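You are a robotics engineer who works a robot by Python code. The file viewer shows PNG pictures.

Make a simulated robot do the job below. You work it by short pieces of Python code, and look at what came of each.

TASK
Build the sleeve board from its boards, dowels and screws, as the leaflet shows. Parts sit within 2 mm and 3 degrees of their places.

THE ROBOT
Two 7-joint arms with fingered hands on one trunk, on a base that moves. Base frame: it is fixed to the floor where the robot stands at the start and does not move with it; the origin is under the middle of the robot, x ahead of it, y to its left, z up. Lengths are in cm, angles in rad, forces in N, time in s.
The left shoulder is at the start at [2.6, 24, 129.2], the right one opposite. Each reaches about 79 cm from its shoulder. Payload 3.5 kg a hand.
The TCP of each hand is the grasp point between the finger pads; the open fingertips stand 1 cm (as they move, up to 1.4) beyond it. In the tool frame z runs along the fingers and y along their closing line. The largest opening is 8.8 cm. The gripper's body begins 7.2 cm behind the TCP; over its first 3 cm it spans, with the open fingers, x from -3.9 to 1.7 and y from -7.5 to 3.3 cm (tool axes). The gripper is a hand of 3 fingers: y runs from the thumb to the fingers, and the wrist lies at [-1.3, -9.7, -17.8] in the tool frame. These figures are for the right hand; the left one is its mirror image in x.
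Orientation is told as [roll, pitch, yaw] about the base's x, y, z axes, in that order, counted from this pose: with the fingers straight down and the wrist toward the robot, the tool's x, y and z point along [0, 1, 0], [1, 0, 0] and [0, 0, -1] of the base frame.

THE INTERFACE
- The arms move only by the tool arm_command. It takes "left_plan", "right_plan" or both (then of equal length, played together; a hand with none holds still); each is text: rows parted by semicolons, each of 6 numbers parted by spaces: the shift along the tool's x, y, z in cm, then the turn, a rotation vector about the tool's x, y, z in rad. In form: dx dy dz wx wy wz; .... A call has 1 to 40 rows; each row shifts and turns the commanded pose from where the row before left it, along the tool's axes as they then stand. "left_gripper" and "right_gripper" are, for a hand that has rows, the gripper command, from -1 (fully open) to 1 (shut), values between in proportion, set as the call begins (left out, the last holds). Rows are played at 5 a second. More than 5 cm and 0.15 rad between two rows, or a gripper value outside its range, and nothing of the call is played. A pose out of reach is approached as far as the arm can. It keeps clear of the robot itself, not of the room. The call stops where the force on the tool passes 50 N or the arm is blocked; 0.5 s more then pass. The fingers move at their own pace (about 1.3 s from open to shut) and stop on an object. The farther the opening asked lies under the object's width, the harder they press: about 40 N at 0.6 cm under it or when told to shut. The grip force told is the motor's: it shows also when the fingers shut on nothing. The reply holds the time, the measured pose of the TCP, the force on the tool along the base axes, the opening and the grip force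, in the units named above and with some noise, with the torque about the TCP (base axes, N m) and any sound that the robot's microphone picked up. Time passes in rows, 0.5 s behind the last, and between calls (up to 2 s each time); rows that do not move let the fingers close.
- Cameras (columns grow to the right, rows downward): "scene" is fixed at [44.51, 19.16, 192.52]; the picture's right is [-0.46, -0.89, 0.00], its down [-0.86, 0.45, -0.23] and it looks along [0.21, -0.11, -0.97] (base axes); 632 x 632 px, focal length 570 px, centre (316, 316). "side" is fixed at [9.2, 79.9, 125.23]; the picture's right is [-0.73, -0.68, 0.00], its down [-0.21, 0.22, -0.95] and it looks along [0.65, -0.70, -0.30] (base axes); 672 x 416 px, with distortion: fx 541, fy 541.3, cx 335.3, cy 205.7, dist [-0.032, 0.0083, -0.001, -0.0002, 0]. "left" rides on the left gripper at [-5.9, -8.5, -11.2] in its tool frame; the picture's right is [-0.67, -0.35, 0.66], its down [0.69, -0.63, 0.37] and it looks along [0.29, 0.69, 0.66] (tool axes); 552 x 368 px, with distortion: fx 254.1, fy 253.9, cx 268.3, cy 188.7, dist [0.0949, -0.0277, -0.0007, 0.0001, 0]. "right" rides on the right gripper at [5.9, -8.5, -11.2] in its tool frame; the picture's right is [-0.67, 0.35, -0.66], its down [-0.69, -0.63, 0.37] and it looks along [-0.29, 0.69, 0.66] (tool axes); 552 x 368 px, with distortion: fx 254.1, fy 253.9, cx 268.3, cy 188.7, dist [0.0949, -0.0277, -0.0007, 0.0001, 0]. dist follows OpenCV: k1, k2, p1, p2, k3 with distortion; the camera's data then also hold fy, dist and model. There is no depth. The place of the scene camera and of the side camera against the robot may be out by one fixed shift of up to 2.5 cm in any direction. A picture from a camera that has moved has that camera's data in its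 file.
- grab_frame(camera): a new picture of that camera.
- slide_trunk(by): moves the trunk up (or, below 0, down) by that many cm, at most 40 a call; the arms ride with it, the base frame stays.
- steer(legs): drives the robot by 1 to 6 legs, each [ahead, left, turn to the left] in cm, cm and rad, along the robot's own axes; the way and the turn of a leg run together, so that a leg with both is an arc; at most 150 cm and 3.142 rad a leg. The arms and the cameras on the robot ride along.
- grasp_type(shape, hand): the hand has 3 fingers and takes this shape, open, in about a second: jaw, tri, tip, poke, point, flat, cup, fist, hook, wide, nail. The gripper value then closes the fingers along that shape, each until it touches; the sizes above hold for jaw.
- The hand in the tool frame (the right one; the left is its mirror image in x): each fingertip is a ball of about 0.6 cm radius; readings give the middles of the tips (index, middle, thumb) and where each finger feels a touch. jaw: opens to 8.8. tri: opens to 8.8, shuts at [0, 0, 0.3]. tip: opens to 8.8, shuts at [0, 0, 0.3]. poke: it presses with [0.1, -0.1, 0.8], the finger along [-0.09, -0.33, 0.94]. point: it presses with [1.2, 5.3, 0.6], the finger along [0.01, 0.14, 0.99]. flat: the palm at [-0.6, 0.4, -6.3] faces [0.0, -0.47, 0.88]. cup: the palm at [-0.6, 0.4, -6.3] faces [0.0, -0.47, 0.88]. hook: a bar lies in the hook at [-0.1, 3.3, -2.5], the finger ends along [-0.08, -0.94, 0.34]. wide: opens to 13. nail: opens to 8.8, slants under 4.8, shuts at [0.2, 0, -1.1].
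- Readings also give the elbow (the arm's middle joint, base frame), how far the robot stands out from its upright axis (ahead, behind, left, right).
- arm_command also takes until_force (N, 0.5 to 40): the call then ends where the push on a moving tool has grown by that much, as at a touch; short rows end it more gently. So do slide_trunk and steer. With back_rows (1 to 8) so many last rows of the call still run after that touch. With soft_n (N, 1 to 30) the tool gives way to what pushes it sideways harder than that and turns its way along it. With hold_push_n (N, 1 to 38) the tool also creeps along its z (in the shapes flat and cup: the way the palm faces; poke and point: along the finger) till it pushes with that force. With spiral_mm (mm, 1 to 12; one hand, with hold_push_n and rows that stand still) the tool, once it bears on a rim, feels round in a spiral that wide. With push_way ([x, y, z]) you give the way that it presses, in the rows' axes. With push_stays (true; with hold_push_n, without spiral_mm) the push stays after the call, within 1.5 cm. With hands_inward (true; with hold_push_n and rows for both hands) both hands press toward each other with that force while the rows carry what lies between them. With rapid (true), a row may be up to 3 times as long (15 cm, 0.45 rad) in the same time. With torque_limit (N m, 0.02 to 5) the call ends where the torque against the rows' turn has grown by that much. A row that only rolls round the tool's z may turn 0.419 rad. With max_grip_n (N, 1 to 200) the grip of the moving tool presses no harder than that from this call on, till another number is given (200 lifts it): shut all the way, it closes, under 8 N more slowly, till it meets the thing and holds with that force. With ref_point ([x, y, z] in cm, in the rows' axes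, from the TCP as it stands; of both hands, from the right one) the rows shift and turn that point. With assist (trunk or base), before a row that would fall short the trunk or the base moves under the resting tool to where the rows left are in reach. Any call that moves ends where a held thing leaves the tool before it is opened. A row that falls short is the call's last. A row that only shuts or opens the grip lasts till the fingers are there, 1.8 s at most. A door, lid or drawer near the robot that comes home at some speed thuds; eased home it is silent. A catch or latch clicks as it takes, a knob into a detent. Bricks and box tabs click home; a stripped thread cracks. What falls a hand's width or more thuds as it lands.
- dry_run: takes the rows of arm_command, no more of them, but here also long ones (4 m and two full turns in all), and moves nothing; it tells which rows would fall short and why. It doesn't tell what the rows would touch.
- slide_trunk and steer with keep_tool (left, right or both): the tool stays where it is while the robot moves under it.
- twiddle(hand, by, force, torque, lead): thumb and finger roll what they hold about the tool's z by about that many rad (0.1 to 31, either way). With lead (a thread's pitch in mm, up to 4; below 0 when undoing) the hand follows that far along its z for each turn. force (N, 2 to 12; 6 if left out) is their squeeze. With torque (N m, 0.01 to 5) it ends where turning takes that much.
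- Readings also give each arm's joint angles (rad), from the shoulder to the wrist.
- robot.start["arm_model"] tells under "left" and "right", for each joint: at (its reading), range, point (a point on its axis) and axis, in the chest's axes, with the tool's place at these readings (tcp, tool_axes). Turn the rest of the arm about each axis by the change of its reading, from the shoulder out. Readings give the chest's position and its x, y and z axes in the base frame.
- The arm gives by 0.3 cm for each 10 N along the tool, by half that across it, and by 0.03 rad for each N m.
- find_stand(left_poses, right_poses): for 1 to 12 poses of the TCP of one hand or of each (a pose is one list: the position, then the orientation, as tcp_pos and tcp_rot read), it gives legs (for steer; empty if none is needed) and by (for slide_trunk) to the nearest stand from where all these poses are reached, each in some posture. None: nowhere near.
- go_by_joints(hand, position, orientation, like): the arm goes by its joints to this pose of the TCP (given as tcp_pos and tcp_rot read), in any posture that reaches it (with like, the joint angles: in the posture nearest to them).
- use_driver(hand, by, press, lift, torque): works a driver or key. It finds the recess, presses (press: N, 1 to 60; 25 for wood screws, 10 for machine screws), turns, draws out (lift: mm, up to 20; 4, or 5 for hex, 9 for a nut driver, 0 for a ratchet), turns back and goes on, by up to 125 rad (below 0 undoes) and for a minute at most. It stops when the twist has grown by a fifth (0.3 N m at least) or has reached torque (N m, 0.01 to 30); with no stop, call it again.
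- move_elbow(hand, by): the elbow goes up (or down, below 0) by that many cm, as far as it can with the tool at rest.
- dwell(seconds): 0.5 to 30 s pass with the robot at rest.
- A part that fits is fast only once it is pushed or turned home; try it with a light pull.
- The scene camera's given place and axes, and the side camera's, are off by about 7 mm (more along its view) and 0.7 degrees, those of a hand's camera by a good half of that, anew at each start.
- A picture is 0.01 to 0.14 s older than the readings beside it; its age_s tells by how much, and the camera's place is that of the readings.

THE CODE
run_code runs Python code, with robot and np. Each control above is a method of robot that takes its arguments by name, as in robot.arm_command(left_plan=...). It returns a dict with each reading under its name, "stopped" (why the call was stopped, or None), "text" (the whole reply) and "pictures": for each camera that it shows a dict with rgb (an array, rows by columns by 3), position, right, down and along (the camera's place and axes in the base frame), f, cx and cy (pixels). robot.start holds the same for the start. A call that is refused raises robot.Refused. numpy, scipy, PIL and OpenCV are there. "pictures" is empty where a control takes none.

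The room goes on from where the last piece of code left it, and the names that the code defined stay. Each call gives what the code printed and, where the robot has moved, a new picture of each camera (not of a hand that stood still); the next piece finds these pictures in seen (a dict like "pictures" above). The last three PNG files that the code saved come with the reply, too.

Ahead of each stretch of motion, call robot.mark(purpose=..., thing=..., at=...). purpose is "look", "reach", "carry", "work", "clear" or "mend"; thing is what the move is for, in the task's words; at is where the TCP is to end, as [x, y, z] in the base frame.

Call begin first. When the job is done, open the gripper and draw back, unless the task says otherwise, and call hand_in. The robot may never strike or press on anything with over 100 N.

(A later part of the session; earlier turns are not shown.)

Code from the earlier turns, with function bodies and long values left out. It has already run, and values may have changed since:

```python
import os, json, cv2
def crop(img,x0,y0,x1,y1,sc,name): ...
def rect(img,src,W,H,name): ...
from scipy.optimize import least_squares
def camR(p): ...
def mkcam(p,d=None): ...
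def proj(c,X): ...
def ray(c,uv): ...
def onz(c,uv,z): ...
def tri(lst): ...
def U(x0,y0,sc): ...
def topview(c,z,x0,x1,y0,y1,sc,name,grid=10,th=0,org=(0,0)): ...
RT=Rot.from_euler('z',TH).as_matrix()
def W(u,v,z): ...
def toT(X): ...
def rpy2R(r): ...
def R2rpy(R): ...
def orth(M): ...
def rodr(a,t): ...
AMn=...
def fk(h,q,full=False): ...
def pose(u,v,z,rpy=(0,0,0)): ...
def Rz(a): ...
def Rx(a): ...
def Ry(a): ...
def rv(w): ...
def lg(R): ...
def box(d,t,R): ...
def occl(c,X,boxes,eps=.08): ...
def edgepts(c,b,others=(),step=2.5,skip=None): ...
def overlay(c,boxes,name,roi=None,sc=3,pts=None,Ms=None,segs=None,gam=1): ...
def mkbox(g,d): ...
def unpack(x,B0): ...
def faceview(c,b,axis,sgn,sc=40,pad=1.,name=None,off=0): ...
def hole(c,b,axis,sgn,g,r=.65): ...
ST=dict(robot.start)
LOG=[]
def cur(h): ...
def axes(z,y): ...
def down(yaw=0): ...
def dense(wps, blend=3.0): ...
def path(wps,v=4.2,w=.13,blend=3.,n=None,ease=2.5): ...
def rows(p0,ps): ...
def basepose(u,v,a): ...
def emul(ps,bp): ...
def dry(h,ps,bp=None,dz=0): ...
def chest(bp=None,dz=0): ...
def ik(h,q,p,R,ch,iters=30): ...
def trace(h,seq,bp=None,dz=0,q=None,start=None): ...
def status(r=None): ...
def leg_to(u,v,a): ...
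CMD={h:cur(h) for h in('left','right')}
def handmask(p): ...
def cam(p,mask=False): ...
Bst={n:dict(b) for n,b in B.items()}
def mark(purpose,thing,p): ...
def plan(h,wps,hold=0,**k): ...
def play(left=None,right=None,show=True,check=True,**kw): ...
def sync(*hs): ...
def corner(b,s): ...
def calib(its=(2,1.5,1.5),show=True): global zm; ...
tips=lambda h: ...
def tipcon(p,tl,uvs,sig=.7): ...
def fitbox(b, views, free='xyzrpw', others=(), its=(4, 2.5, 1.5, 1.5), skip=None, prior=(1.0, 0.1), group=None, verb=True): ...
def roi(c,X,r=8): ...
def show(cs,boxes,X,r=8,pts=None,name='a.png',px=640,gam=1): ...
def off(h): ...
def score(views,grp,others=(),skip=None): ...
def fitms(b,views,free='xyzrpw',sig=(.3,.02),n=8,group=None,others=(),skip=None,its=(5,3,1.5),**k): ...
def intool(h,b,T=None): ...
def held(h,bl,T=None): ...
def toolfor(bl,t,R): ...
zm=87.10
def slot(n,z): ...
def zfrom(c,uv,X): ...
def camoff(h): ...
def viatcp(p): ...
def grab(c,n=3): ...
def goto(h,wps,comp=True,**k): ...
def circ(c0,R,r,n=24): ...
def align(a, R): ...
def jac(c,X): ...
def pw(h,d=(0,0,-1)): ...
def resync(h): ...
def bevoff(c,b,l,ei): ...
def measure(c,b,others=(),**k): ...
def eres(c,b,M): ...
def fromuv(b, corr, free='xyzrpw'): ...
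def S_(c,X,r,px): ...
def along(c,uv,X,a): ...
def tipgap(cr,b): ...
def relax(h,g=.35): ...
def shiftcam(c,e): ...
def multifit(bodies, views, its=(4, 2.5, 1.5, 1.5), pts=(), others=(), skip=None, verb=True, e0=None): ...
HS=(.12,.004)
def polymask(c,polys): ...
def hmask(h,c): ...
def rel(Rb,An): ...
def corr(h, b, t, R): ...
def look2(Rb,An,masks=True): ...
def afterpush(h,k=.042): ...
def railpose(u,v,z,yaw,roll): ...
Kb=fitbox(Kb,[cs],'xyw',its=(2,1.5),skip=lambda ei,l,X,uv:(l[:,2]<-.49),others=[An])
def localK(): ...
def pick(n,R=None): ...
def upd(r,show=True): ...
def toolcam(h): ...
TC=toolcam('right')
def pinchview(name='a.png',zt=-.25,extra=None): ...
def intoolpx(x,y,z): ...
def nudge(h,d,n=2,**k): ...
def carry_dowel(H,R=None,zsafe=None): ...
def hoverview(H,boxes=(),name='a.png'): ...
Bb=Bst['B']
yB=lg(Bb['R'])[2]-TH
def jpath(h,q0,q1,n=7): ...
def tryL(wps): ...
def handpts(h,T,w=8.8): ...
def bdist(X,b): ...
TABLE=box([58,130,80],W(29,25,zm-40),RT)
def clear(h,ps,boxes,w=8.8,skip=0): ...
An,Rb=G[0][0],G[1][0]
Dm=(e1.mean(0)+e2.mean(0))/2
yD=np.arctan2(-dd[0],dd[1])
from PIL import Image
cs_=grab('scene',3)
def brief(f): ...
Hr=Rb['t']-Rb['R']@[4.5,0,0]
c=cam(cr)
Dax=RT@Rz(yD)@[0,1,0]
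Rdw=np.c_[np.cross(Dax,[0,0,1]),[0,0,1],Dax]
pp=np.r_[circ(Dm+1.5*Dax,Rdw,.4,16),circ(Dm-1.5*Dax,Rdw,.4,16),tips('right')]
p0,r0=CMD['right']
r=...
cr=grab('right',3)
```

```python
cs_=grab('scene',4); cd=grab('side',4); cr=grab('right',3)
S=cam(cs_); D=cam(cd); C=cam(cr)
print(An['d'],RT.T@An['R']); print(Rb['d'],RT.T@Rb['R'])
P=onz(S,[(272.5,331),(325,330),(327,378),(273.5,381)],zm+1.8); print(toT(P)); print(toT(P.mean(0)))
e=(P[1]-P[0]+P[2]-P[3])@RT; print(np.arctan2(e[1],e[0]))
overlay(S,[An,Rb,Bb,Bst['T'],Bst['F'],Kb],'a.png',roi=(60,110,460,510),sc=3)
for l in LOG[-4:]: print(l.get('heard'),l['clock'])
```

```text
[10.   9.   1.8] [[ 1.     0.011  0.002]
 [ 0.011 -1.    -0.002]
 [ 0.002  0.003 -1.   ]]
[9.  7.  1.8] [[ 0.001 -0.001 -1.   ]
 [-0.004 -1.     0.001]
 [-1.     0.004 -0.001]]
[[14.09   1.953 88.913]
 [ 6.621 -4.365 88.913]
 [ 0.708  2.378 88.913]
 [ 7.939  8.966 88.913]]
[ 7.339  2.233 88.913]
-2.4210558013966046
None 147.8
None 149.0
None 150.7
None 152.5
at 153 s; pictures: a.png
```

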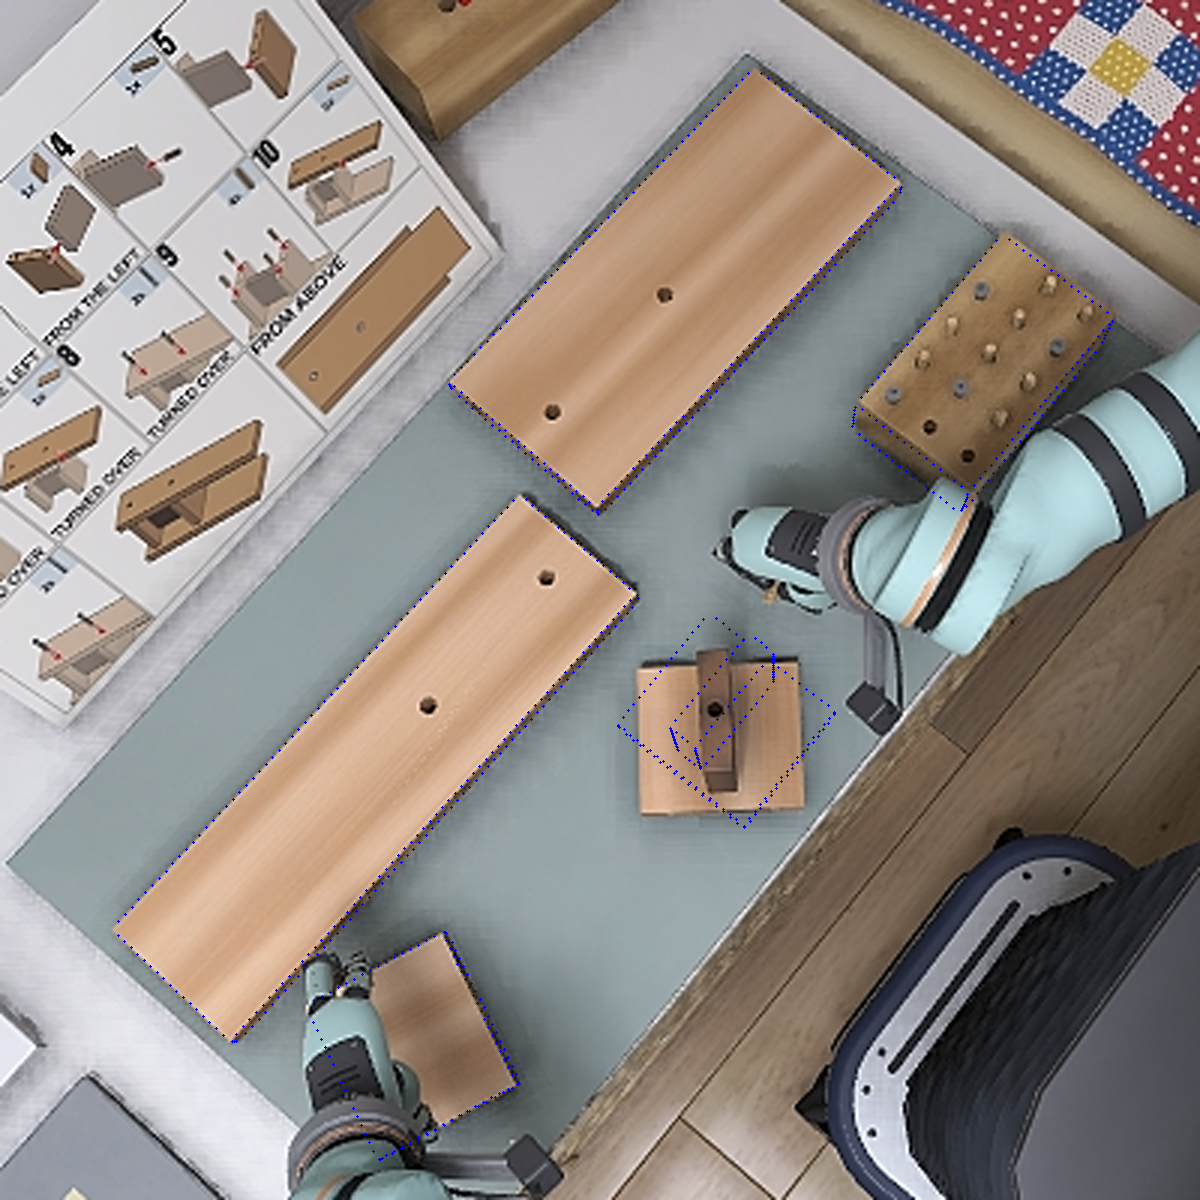

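```python
An0,Rb0=An,Rb
M=Rz(np.pi-2.421-.011); c0=An['t']; c1=W(7.34,2.23,88.01)
mvb=lambda g:box(g['d'],c1+M@(g['t']-c0),M@g['R'])
An,Rb=mvb(An0),mvb(Rb0)
C['sig']=HS; C['mask']=hmask('right',C)
D['mask']=polymask(D,[[(300,150),(355,135),(390,190),(480,222),(560,280),(560,360),(490,315),(395,258),(350,240),(290,245)]])
G,Cs=multifit([(An,[An,Rb],(.2,.2,.02,.002,.002,.03))],[S,D,C],its=(5,3,2,1.5))
An,Rb=G[0][1],G[0][2]
G,Cs=multifit([(An,[An],(.1,.1,.02,.002,.002,.02)),(Rb,[Rb],(.1,.1,.1,.003,.003,.02))],[S,D,C],its=(3,2,1.5))
print(RT.T@G[0][1]['R'],RT.T@G[1][1]['R'])
show(Cs[:2],[G[0][1],G[1][1]],Rb['t']-[0,0,1],9,name='a.png')
overlay(Cs[2],[G[0][1],G[1][1]],'b.png',sc=2)
None
```

```text
body 0 [ 7.168  2.264 88.013] moved [-0.172  0.034  0.003 -0.     0.001  0.011]
 view 0 [-0.005  0.01   0.004  0.     0.    -0.   ] [(0, 0, 61, 0.23), (0, 1, 67, 0.42)]
 view 1 [ 0.001 -0.014  0.005 -0.    -0.     0.   ] [(0, 0, 128, 0.14), (0, 1, 42, 0.14)]
 view 2 [ 0.1    0.023 -0.201 -0.001 -0.001 -0.002] [(0, 0, 133, 0.32), (0, 1, 124, 0.15)]
 body 0 [ 7.194  2.25  88.01 ] moved [ 0.026 -0.014 -0.004 -0.002  0.001 -0.009]
 body 1 [ 7.165  2.309 93.496] moved [-0.022  0.025  0.047  0.004  0.002  0.018]
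 view 0 [-0.005  0.006  0.006  0.     0.    -0.   ] [(0, 0, 61, 0.18), (1, 0, 47, 0.18)]
 view 1 [ 0.004 -0.01   0.007 -0.    -0.     0.   ] [(0, 0, 127, 0.1), (1, 0, 42, 0.22)]
 view 2 [-0.003  0.014 -0.058  0.002 -0.002 -0.   ] [(0, 0, 136, 0.1), (1, 0, 134, 0.04)]
[[ 0.75   0.661  0.001]
 [ 0.661 -0.75  -0.003]
 [-0.001  0.003 -1.   ]] [[ 0.001  0.673 -0.74 ]
 [ 0.001 -0.74  -0.673]
 [-1.    -0.001 -0.002]]
at 153 s; pictures: a.png, b.png
```

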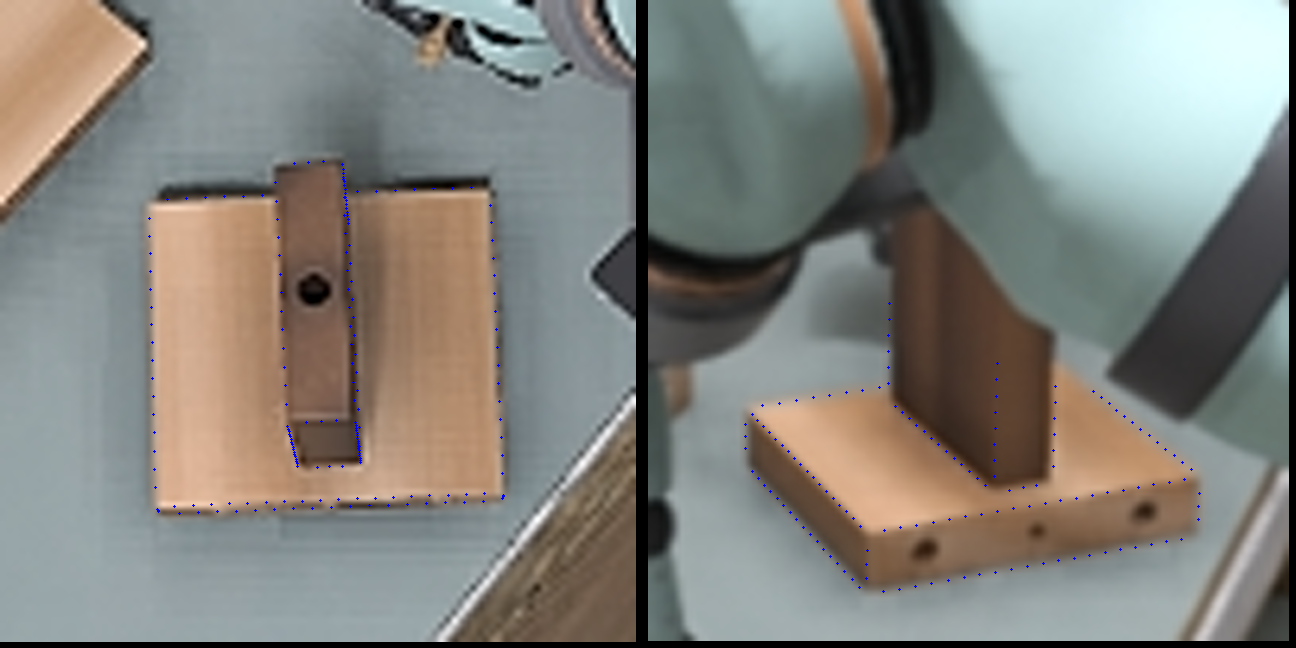

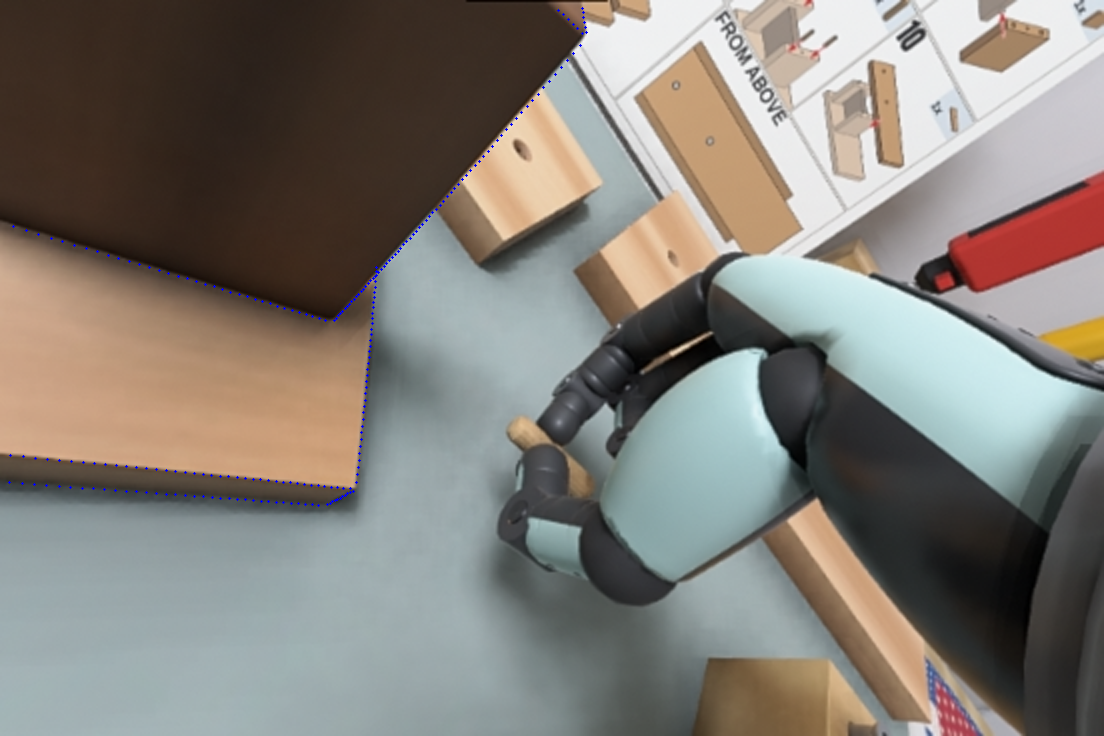

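```python
An,Rb=G[0][1],G[1][1]
Hr=Rb['t']-Rb['R']@[4.5,0,0]
g,dia=hole(S,Rb,0,-1,(0,0)); print('hole',g,dia, toT(Hr))
Hr=W(7.19,2.28,97.94)
TCc=dict(TC,rgb=cr['rgb'])
def cyl(c0,a,L=3.,r=.4,ch=.1,n=20):
    a=np.array(a,float);a/=np.linalg.norm(a); e=np.cross(a,[.3,.5,.8]); e/=np.linalg.norm(e); R=np.c_[e,np.cross(a,e),a]; c0=np.array(c0,float)
    return np.concatenate([circ(c0+s*a*L/2,R,r-ch,n) for s in(1,-1)]+[circ(c0+s*a*(L/2-ch*1.5),R,r,n) for s in(1,-1)])
def outline(c,X,im,x0,y0,sc,col=(255,0,0)):
    uv=(proj(c,X)-[x0,y0])*sc-.5; hh=cv2.convexHull(uv.astype(np.float32))[:,0]
    cv2.polylines(im,[np.round(hh*16).astype(np.int32)],True,col,1,cv2.LINE_AA,4); return im
for uv in [(258.1,213.1),(293.1,243.8)]: print(onz(TC,[uv],-.855))
T=cur('right'); Cg=cam(cr); print(T[1].T@(Cg['t']-T[0]),T[1].T@Cg['R'])
im=overlay(TCc,[],None,roi=(240,195,310,265),sc=12)
outline(TC,cyl([-.2,-.165,-.855],[1,0,0]),im,240,195,12); Image.fromarray(im).save('a.png')
```

```text
hole [ 0.032 -0.019] 0.8699659192618878 [ 7.161  2.302 97.996]
[[ 1.486 -0.281 -0.855]]
[[-1.335 -0.092 -0.855]]
[  5.85   -8.692 -10.634] [[-0.667 -0.689 -0.283]
 [ 0.352 -0.626  0.695]
 [-0.656  0.364  0.661]]
at 153 s; pictures: a.png
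```

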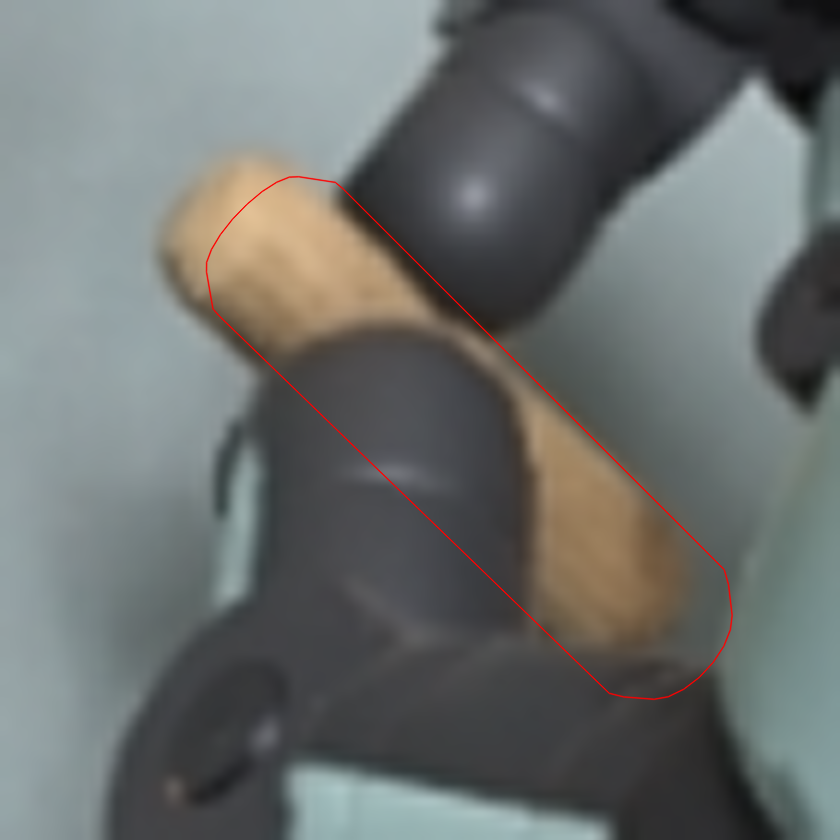

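```python
DW=np.array([.08,-.19,-.86]); DA=np.array([1,-.04,0.])
print(Bb['d'],RT.T@Bb['R'],toT(Bb['t']), ST["left joints allow a turn about the tool's z of"])
yA=np.arctan2((RT.T@An['R'])[1,0],(RT.T@An['R'])[0,0]); print(yA)
for y in (0,.4,yA):
    seq=[(W(9.7,28,88.2),down(yB)),(W(9.7,26,104),down(yB)),(Hr+[0,0,3],down(y)),(Hr+[0,0,1],down(y))]
    trace('left',seq); print(dry('left',seq))
print(AMn['left']['rng'],AMn['right']['rng'])
print(toT(D['t']),toT(S['t']))
```

```text
[9.992 9.014 1.8  ] [[ 0.923  0.384  0.   ]
 [-0.384  0.923  0.   ]
 [ 0.     0.     1.   ]] [ 9.654 27.99  88.013] [4.363, -1.047]
0.7222403814252697
[ 0.14  0.19  0.17  1.74  0.94 -1.55 -0.04] 0.00 0.000 elbow [-27.  29. 100.] wrist [  1.  33. 106.]
[ 0.36  0.26  0.19  2.05  1.3  -2.23  0.55] 0.00 0.000 elbow [-20.  31. 103.] wrist [  1.  31. 122.]
[ 0.36 -0.15 -0.48  1.96  0.43 -2.16  1.21] 0.00 0.000 elbow [-21.  17. 102.] wrist [ -2.   4. 119.]
[ 0.34 -0.1  -0.52  1.93  0.42 -2.09  1.23] 0.00 0.000 elbow [-22.  18. 101.] wrist [ -2.   4. 117.]
every row is in reach
left fingertips at the last pose, as now bent (base frame): [[66.7, 15.2, 98.8], [66.2, 16.5, 98.6], [57.3, 11.7, 98.9]]
[ 0.14  0.19  0.17  1.74  0.94 -1.55 -0.04] 0.00 0.000 elbow [-27.  29. 100.] wrist [  1.  33. 106.]
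[ 0.36  0.26  0.19  2.05  1.3  -2.23  0.55] 0.00 0.000 elbow [-20.  31. 103.] wrist [  1.  31. 122.]
[ 0.36 -0.3  -0.48  1.85  0.18 -2.29  1.54] 0.00 0.000 elbow [-22.  13. 103.] wrist [ -2.  -0. 119.]
[ 0.34 -0.25 -0.51  1.82  0.18 -2.23  1.57] 0.00 0.000 elbow [-22.  14. 102.] wrist [ -2.  -0. 117.]
left hand would fall short: row 4 (row 4: the arm would meet the other arm; short by 1.0 cm and 0.0 rad; the last pose is in reach with the trunk moved by -5.0 cm; with assist the robot looks for a place from which the rows are in reach)
left fingertips at the last pose, as now bent (base frame): [[65.7, 16.9, 98.8], [64.8, 17.9, 98.6], [58.4, 10.0, 98.9]]
[ 0.14  0.19  0.17  1.74  0.94 -1.55 -0.04] 0.00 0.000 elbow [-27.  29. 100.] wrist [  1.  33. 106.]
[ 0.36  0.26  0.19  2.05  1.3  -2.23  0.55] 0.00 0.000 elbow [-20.  31. 103.] wrist [  1.  31. 122.]
[ 0.38 -0.4  -0.43  1.72  0.04 -2.4   1.85] 0.59 0.013 elbow [-22.  10. 104.] wrist [ -1.  -3. 118.]
[ 0.37 -0.37 -0.46  1.7   0.06 -2.36  1.88] 0.00 0.000 elbow [-22.  11. 104.] wrist [ -1.  -3. 117.]
left hand would fall short: row 3, 4 (row 3: the arm would meet the robot's body; short by 0.6 cm and 0.035 rad; the last pose is in reach with the trunk moved by -5.0 cm; with assist the robot looks for a place from which the rows are in reach)
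left fingertips at the last pose, as now bent (base frame): [[64.5, 17.9, 98.8], [63.3, 18.6, 98.6], [59.8, 9.1, 98.9]]
[[-1.152  2.967]
 [-0.401  2.566]
 [-2.566  2.566]
 [ 0.035  2.513]
 [-2.862  2.862]
 [-2.862  2.862]
 [-3.002  3.002]] [[-1.152  2.967]
 [-0.401  2.566]
 [-2.566  2.566]
 [ 0.035  2.513]
 [-2.862  2.862]
 [-2.862  2.862]
 [-3.002  3.002]]
[-16.087  82.968 125.65 ] [ -6.041  13.79  192.947]
at 153 s; pictures: scene, side
```

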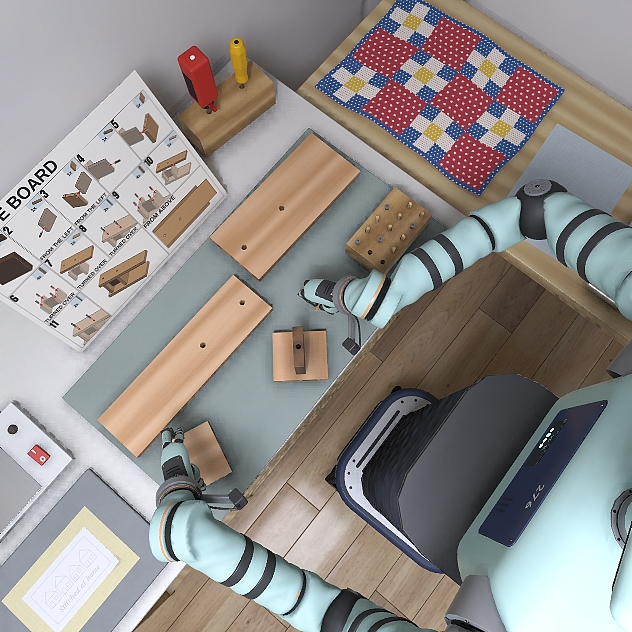

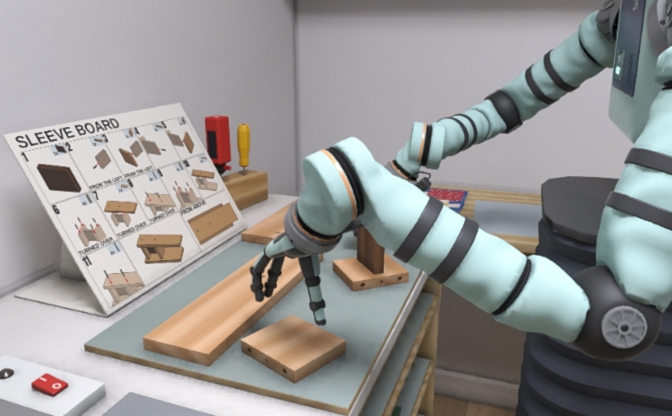

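```python
Rh=align(-DA,RT@Rz(-.08)@RT.T@axes([0,1,0],[1,0,0])); DT=DW-1.5*DA/np.linalg.norm(DA)
pg=Hr+[0,0,.7]-Rh@DT; p0,r0=CMD['right']; mid=lambda a,b,s:a@rv(s*lg(a.T@b))
wps=[(p0+[0,0,4],mid(r0,Rh,.1)),(W(9.3,-5.5,100.5),mid(r0,Rh,.7)),(pg+RT@[0,-1.5,1.0],Rh),(pg,Rh)]
ps=plan('right',wps,v=1.8,w=.1,blend=1.5)
print(len(ps)); clear('right',ps,{'rail':Rb,'A':An,'K':Kb,'tab':TABLE},w=.6)
mark('carry','dowel',pg-[0,0,1])
r=play(right=ps); print(ST['right_fingertips'],ST.get('right_touch'))
```

```text
20
right {'rail': (0.2, 'row', 19, 'pt', 4), 'A': (3.8, 'row', 0, 'pt', 2), 'K': (7.6, 'row', 18, 'pt', 14), 'tab': (2.2, 'row', 0, 'pt', 1)}
L [ 9.752 27.92  93.94 ] dcmd [ 0.061 -0.041 -0.044] [-0.001 -0.001 -0.002] F [-1.   0.3 -0.5] M [ 0.02  0.   -0.01] w 8.8 0.1
R [ 7.372  3.103 99.89 ] dcmd [-0.073 -0.019 -0.162] [-0.005  0.     0.   ] F [ 0.1 -0.2 -0.4] M [ 0.01 -0.01  0.  ] w 0.17 4.5
  > right_touch: [[0.12, 0.22, -0.6], -, [0.19, -0.63, -0.58]]
  > right joints allow a turn about the tool's z of: [2.618, -6.283]
[[0.3, 0.59, -1.13], [-0.69, -0.22, -4.78], [0.24, -0.94, -1.14]] [[0.12, 0.22, -0.6], None, [0.19, -0.63, -0.58]]
at 157 s; pictures: scene, right, side
```

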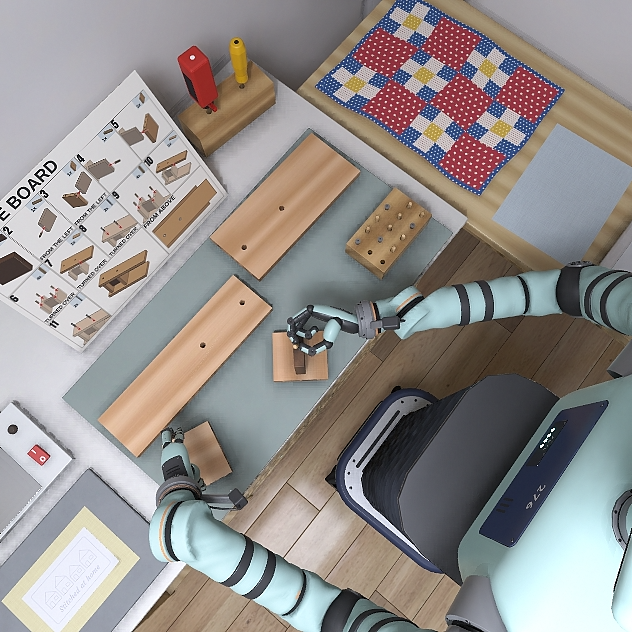

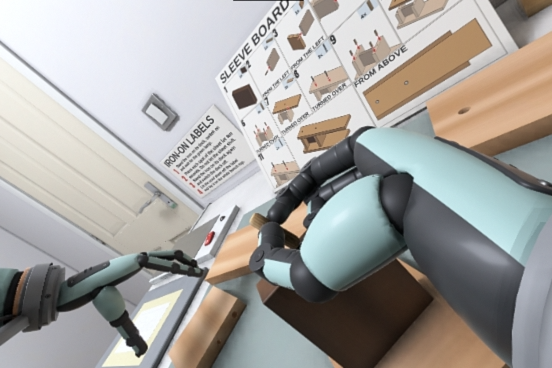

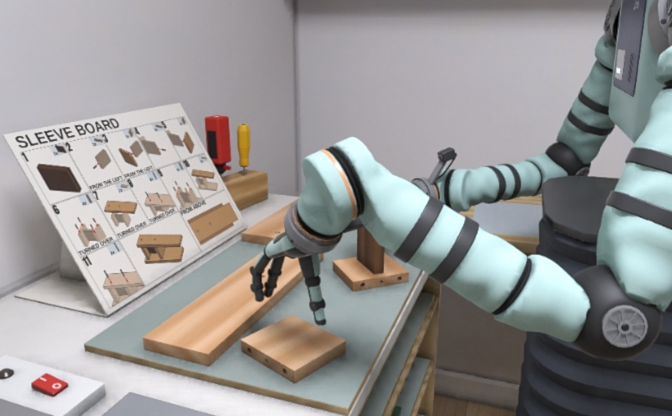

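```python
cs_=grab('scene',6); cr=grab('right',4); S=cam(cs_); C=cam(cr); T=cur('right')
C['sig']=HS; C['mask']=hmask('right',C)|polymask(C,[[(240,200),(310,200),(340,310),(290,310),(240,280)]])
S['mask']=polymask(S,[[(284,300),(380,300),(380,345),(335,356),(286,356)]])
G,Cs=multifit([(An,[An,Rb],(.05,.05,.02,.002,.002,.01))],[S,C],its=(4,3,2,1.5))
C2=Cs[1]; Rt=C2['R']@TC['R'].T; Tt=(C2['t']-Rt@TC['t'],Rt); print('true tcp',toT(Tt[0]),'tip',toT(Tt[0]+Rt@DT),toT(Hr))
TCc=dict(TC,rgb=cr['rgb'])
im=overlay(TCc,[],None,roi=(240,195,310,265),sc=10,gam=.7)
outline(TC,cyl(DW,DA),im,240,195,10)
outline(C2,circ(Hr,np.eye(3),.43),im,240,195,10,(0,255,0))
im2=overlay(S,[Rb],None,roi=(282,328,317,363),sc=20,gam=.8)
outline(S,cyl(Tt[0]+Rt@DW,Rt@DA),im2,282,328,20); outline(S,circ(Tt[0]+Rt@(DW+1.5*DA),np.eye(3),.3),im2,282,328,20,(0,255,0))
Image.fromarray(np.concatenate([im,im2],1)).save('a.png')
overlay(C2,[G[0][1],G[0][2]],'b.png',sc=2,gam=.8); None
```

```text
body 0 [ 7.213  2.238 88.006] moved [ 0.019 -0.013 -0.004  0.    -0.    -0.   ]
 view 0 [ 0.001  0.01   0.002  0.    -0.     0.   ] [(0, 0, 38, 0.18), (0, 1, 31, 0.06)]
 view 1 [-0.119 -0.015  0.112  0.002  0.001  0.001] [(0, 0, 4, 0.24), (0, 1, 63, 0.03)]
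true tcp [  7.23    3.114 100.01 ] tip [ 6.974  2.267 98.6  ] [ 7.19  2.28 97.94]
at 157 s; pictures: a.png, b.png
```

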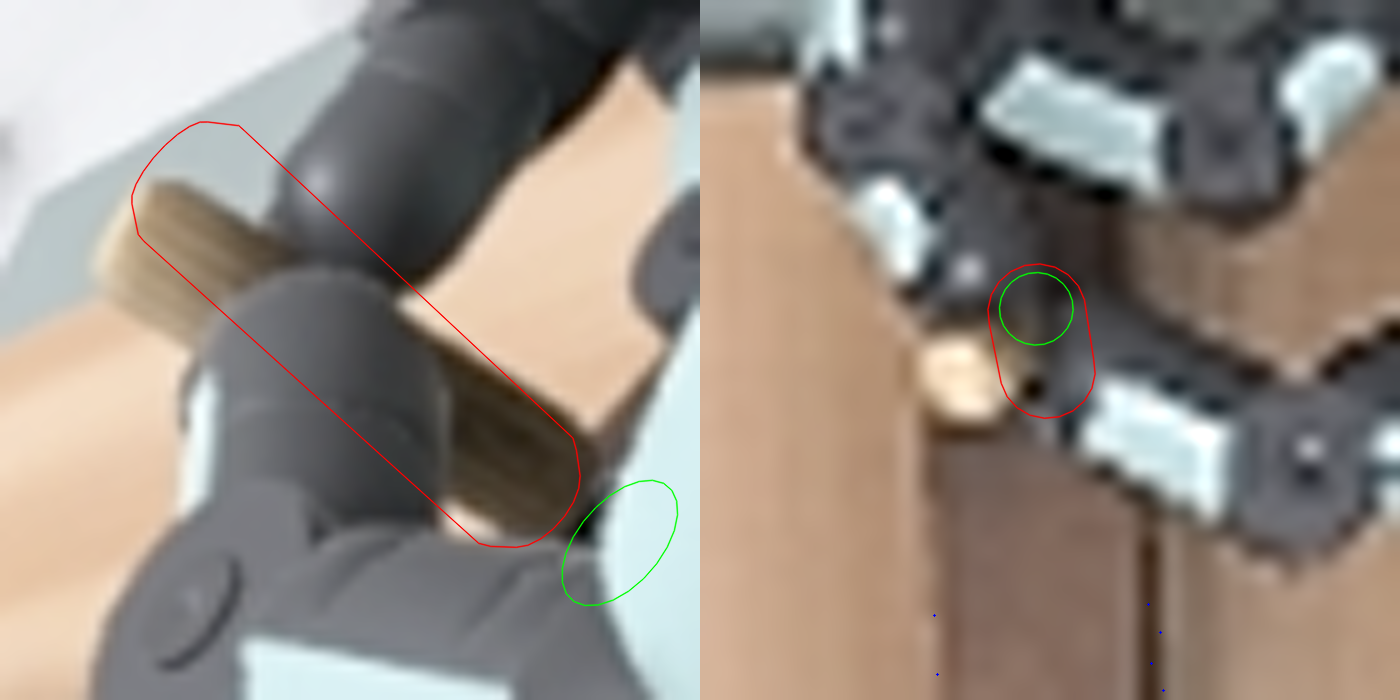

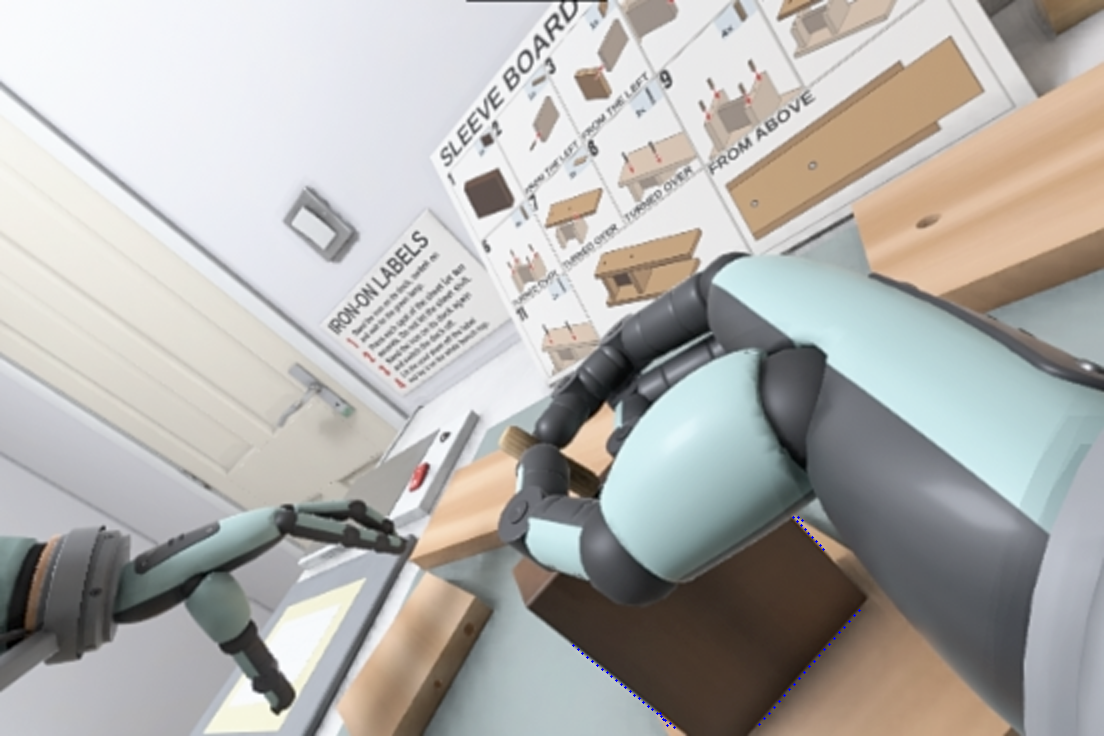

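```python
top=tri([(C2,[(252.8,217.8)]),(S,[(295.25,346.9)])]); print('top in tool',Rt.T@(top-Tt[0]),proj(C2,top),proj(S,top))
up_=np.array([(165,178),(280,235),(420,322),(590,425)])/10+[240,195]; lo_=np.array([(100,283),(190,340),(445,503),(500,535)])/10+[240,195]
def resd(x):
    t=x[:3]; a=np.array([1,x[3],x[4]]); a/=np.linalg.norm(a); r=[]
    for uv in np.r_[up_,lo_]:
        d=ray(TC,[uv])[0]; n=np.cross(d,a); n/=np.linalg.norm(n); r.append((abs((TC['t']-t)@n)-.4)/.025)
    r+=list((proj(TC,t)[0]-[252.8,217.8])/.7)+list((proj(S,Tt[0]+Rt@t+RT@x[5:8])[0]-[295.25,346.9])/.25)+list(x[5:8]/.08)
    s=(t[0]-.16)/a[0]; q=t-s*a; r+=[(q[1]+.19)/.07,(q[2]+.55)/.12]
    return np.array(r)
so=least_squares(resd,[1.6,-.2,-.2,0,.3,0,0,0]); x=so.x; print(x,so.fun.round(1))
DA=np.array([1,x[3],x[4]]); DA/=np.linalg.norm(DA); DW=x[:3]-1.5*DA; DT=x[:3]-3*DA; print(DA,DW,DT,'tip',toT(Tt[0]+Rt@DT+RT@x[5:8]))
im=overlay(TCc,[],None,roi=(240,195,310,265),sc=10,gam=.55)
outline(TC,cyl(DW,DA),im,240,195,10); outline(C2,circ(Hr,np.eye(3),.43),im,240,195,10,(0,255,0))
im2=overlay(S,[Rb],None,roi=(282,328,317,363),sc=20,gam=.6)
outline(S,cyl(Tt[0]+Rt@DW+RT@x[5:8],Rt@DA),im2,282,328,20)
Image.fromarray(np.concatenate([im,im2],1)).save('a.png')
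```

```text
top in tool [ 1.29  -0.158 -0.088] [[252.662 218.033]] [[295.232 346.81 ]]
[ 1.283 -0.119 -0.079  0.032  0.412 -0.039  0.001 -0.006] [-2.6 -0.2 -0.6 -0.5 -2.1 -1.6 -0.2 -0.5  0.2 -0.2 -0.2 -0.2 -0.5  0.  -0.1  0.5  0.1]
[0.924 0.03  0.381] [-0.104 -0.164 -0.65 ] [-1.49  -0.208 -1.222] tip [ 6.826  1.914 98.528]
at 157 s; pictures: a.png
```

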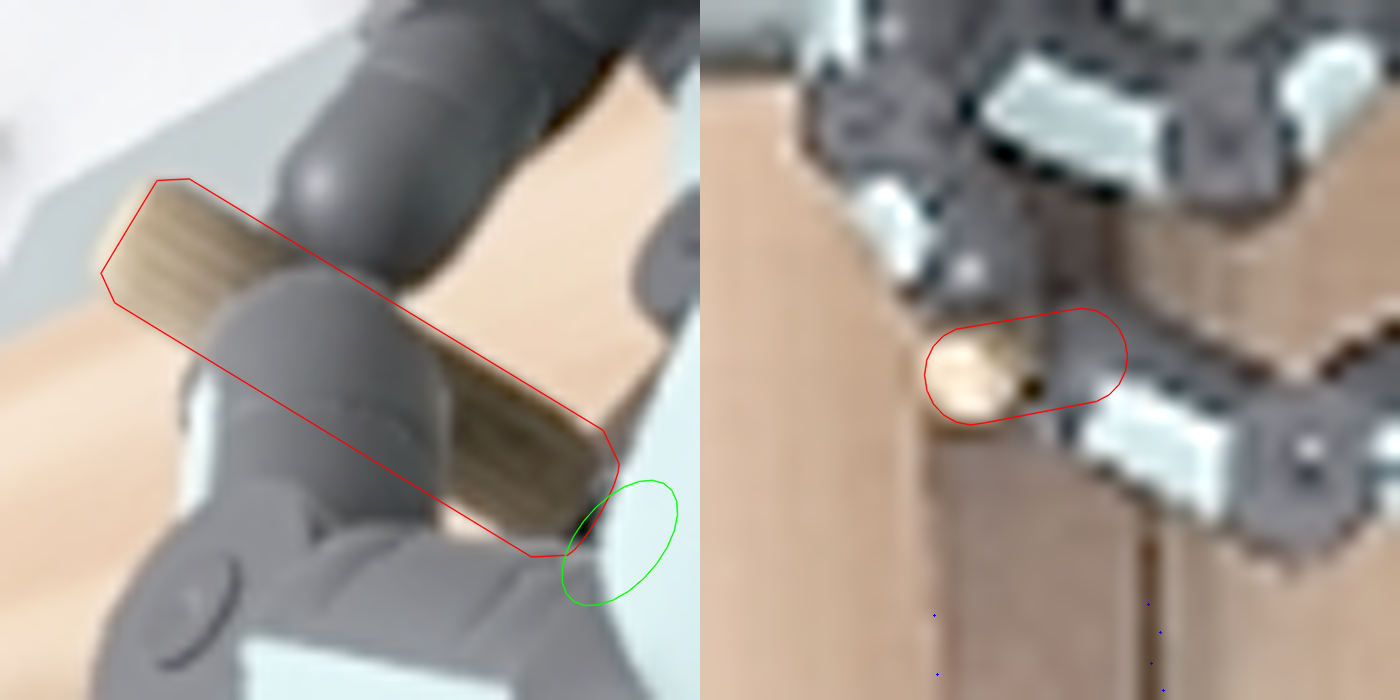

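```python
gp=np.array([[.2,y,z] for y in range(-6,7) for z in range(-10,2)],float)
im=overlay(S,[Rb],None,roi=(275,295,365,365),sc=12,gam=.7,pts=Tt[0]+gp@Rt.T)
for y,z in[(0,0),(0,-5),(3,-5),(-3,-5),(0,-10)]:
    q=(proj(S,Tt[0]+Rt@[.2,y,z])[0]-[275,295])*12; cv2.putText(im,'%d,%d'%(y,z),(int(q[0]),int(q[1])),0,.5,(255,255,0),1)
Image.fromarray(im).save('a.png')
for a in(-.2,-.4,-.6):
    R=align(-DA,RT@Rz(a)@RT.T@axes([0,1,0],[1,0,0])); pg=Hr-[0,0,.4]-R@DT
    print(a); trace('right',[(pg,R)]); print(dry('right',[(pg,R)])[:200]); clear('right',[(pg,R)],{'tab':TABLE,'K':Kb,'A':An},w=.6)
```

```text
-0.2
[ 0.23  0.27 -0.84  1.4   0.39  0.67  1.38] 0.00 0.000 elbow [-24. -30. 100.] wrist [ -5. -11.  91.]
every row is in reach
right fingertips at the last pose, as now bent (base frame): [[62.7, 13.2, 99.4], [62.7, 10.1, 97.1], [61.3, 13.0, 99.3]]
right {'tab': (1.9, 'row', 0, 'pt', 14), 'K': (8.0, 'row', 0, 'pt', 14), 'A': (3.9, 'row', 0, 'pt', 12)}
-0.4
[ 0.07  0.09 -0.67  1.41  0.31  0.63  1.24] 0.00 0.000 elbow [-29. -25.  99.] wrist [-7. -8. 91.]
every row is in reach
right fingertips at the last pose, as now bent (base frame): [[62.6, 13.1, 99.4], [62.0, 10.0, 97.1], [61.2, 13.1, 99.3]]
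right {'tab': (2.4, 'row', 0, 'pt', 13), 'K': (11.2, 'row', 0, 'pt', 13), 'A': (4.1, 'row', 0, 'pt', 12)}
-0.6
[-0.04 -0.09 -0.55  1.39  0.22  0.67  1.09] 0.00 0.000 elbow [-32. -20.  99.] wrist [-9. -5. 91.]
every row is in reach
right fingertips at the last pose, as now bent (base frame): [[62.5, 13.0, 99.4], [61.2, 10.1, 97.1], [61.1, 13.3, 99.3]]
right {'tab': (3.2, 'row', 0, 'pt', 13), 'K': (13.5, 'row', 0, 'pt', 11), 'A': (4.0, 'row', 0, 'pt', 12)}
at 157 s; pictures: scene, side, a.png
```

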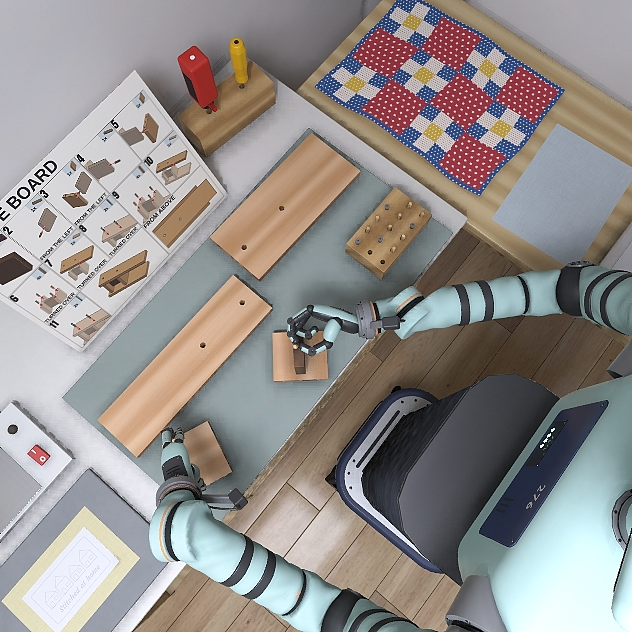

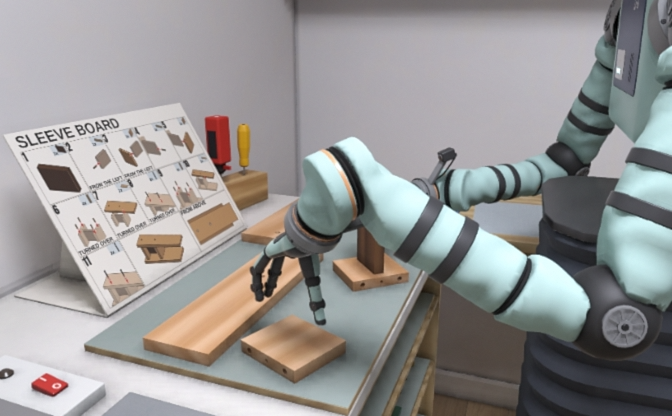

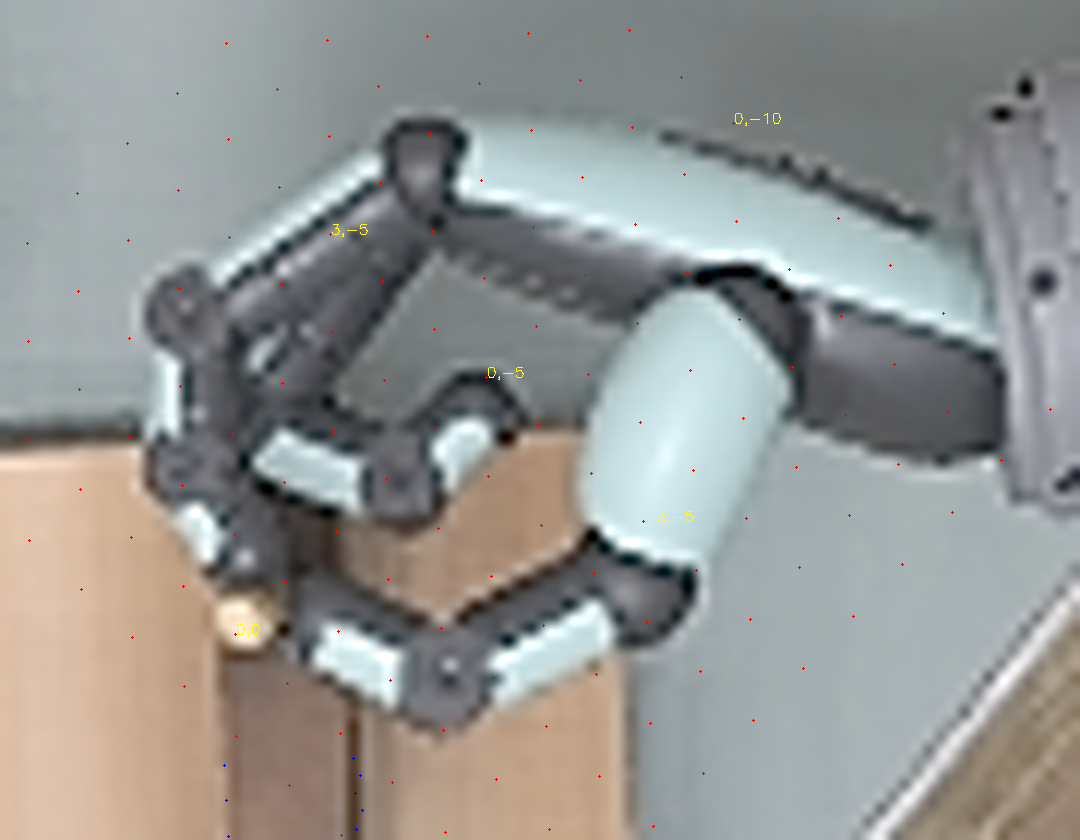

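```python
def chain(P,r,n=8): P=np.array(P,float); return np.concatenate([np.linspace(a,b,n) for a,b in zip(P[:-1],P[1:])]),r
NF=[chain([(-.69,-.22,-4.78),(-.7,.2,-3.2),(-.75,1.7,-2.2),(-.9,3,-6.5)],.65),chain([(.3,.6,-1.13),(.4,1.9,-1.1),(.45,3.4,-2.6),(.5,3,-6.5)],.65),chain([(.24,-.94,-1.14),(.2,-2.3,-2.3),(.2,-3.1,-4.8)],.68)]
def depth(R,b=None):
    b=b or Rb
    for dp in np.arange(-1,1.3,.05):
        p=Hr-[0,0,dp]-R@DT
        if min((bdist(p+P@R.T,b)-r_).min() for P,r_ in NF)<0: return round(dp,2)
    return 1.3
def Rof(a,t):
    R0_=RT@Rz(a)@RT.T@axes([0,1,0],[1,0,0]); R1=align(-DA,R0_); return rv(t*lg(R1@R0_.T))@R0_
for t in(0,.4,.7,1):
    print(t,[(a,depth(Rof(a,t))) for a in(-.1,-.5,-.7,-.9,-1,-1.1,-1.2,-1.3,-1.5)])
for a in(-.9,-1.1,-1.3):
    R=Rof(a,.8); pg=Hr-[0,0,.4]-R@DT
    print(a); trace('right',[(pg,R)]); print(dry('right',[(pg+[0,0,1],R),(pg,R)])[:300])
```

```text
0 [(-0.1, np.float64(0.0)), (-0.5, np.float64(0.05)), (-0.7, np.float64(0.05)), (-0.9, np.float64(0.1)), (-1, np.float64(0.2)), (-1.1, np.float64(0.35)), (-1.2, np.float64(1.0)), (-1.3, np.float64(1.0)), (-1.5, np.float64(1.0))]
0.4 [(-0.1, np.float64(-0.35)), (-0.5, np.float64(-0.2)), (-0.7, np.float64(-0.1)), (-0.9, np.float64(0.0)), (-1, np.float64(0.15)), (-1.1, np.float64(0.45)), (-1.2, np.float64(0.65)), (-1.3, np.float64(0.6)), (-1.5, np.float64(0.55))]
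0.7 [(-0.1, np.float64(-0.65)), (-0.5, np.float64(-0.35)), (-0.7, np.float64(-0.2)), (-0.9, np.float64(-0.1)), (-1, np.float64(0.1)), (-1.1, np.float64(0.55)), (-1.2, np.float64(0.45)), (-1.3, np.float64(0.3)), (-1.5, np.float64(0.25))]
1 [(-0.1, np.float64(-1.0)), (-0.5, np.float64(-0.55)), (-0.7, np.float64(-0.35)), (-0.9, np.float64(-0.15)), (-1, np.float64(0.05)), (-1.1, np.float64(0.35)), (-1.2, np.float64(0.2)), (-1.3, np.float64(0.05)), (-1.5, np.float64(-0.1))]
-0.9
[-0.18 -0.38 -0.4   1.36  0.08  0.75  0.83] 0.00 0.000 elbow [-35. -12. 102.] wrist [-11.  -0.  92.]
every row is in reach
right fingertips at the last pose, as now bent (base frame): [[62.3, 12.9, 99.5], [60.2, 10.4, 97.4], [61.1, 13.6, 99.3]]
-1.1
[-0.14 -0.4  -0.43  1.24  0.21  1.01  0.51] 1.49 0.041 elbow [-34. -12. 102.] wrist [-11.   2.  91.]
right hand would fall short: row 1 (row 1: the arm would meet the robot's body; short by 0.1 cm and 0.052 rad; another posture of the arm reaches the last pose; with assist the robot looks for a place from which the rows are in reach)
right fingertips at the last pose, as now bent (base frame): [[62
-1.3
[-0.   -0.4  -0.5   1.08  0.35  1.39  0.19] 1.71 0.044 elbow [-31. -12. 102.] wrist [-11.   5.  91.]
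right hand would fall short: row 1 (row 1: the arm would meet the robot's body; short by 0.2 cm and 0.209 rad; another posture of the arm reaches the last pose; with assist the robot looks for a place from which the rows are in reach)
right fingertips at the last pose, as now bent (base frame): [[62
at 157 s; pictures: scene, side
```

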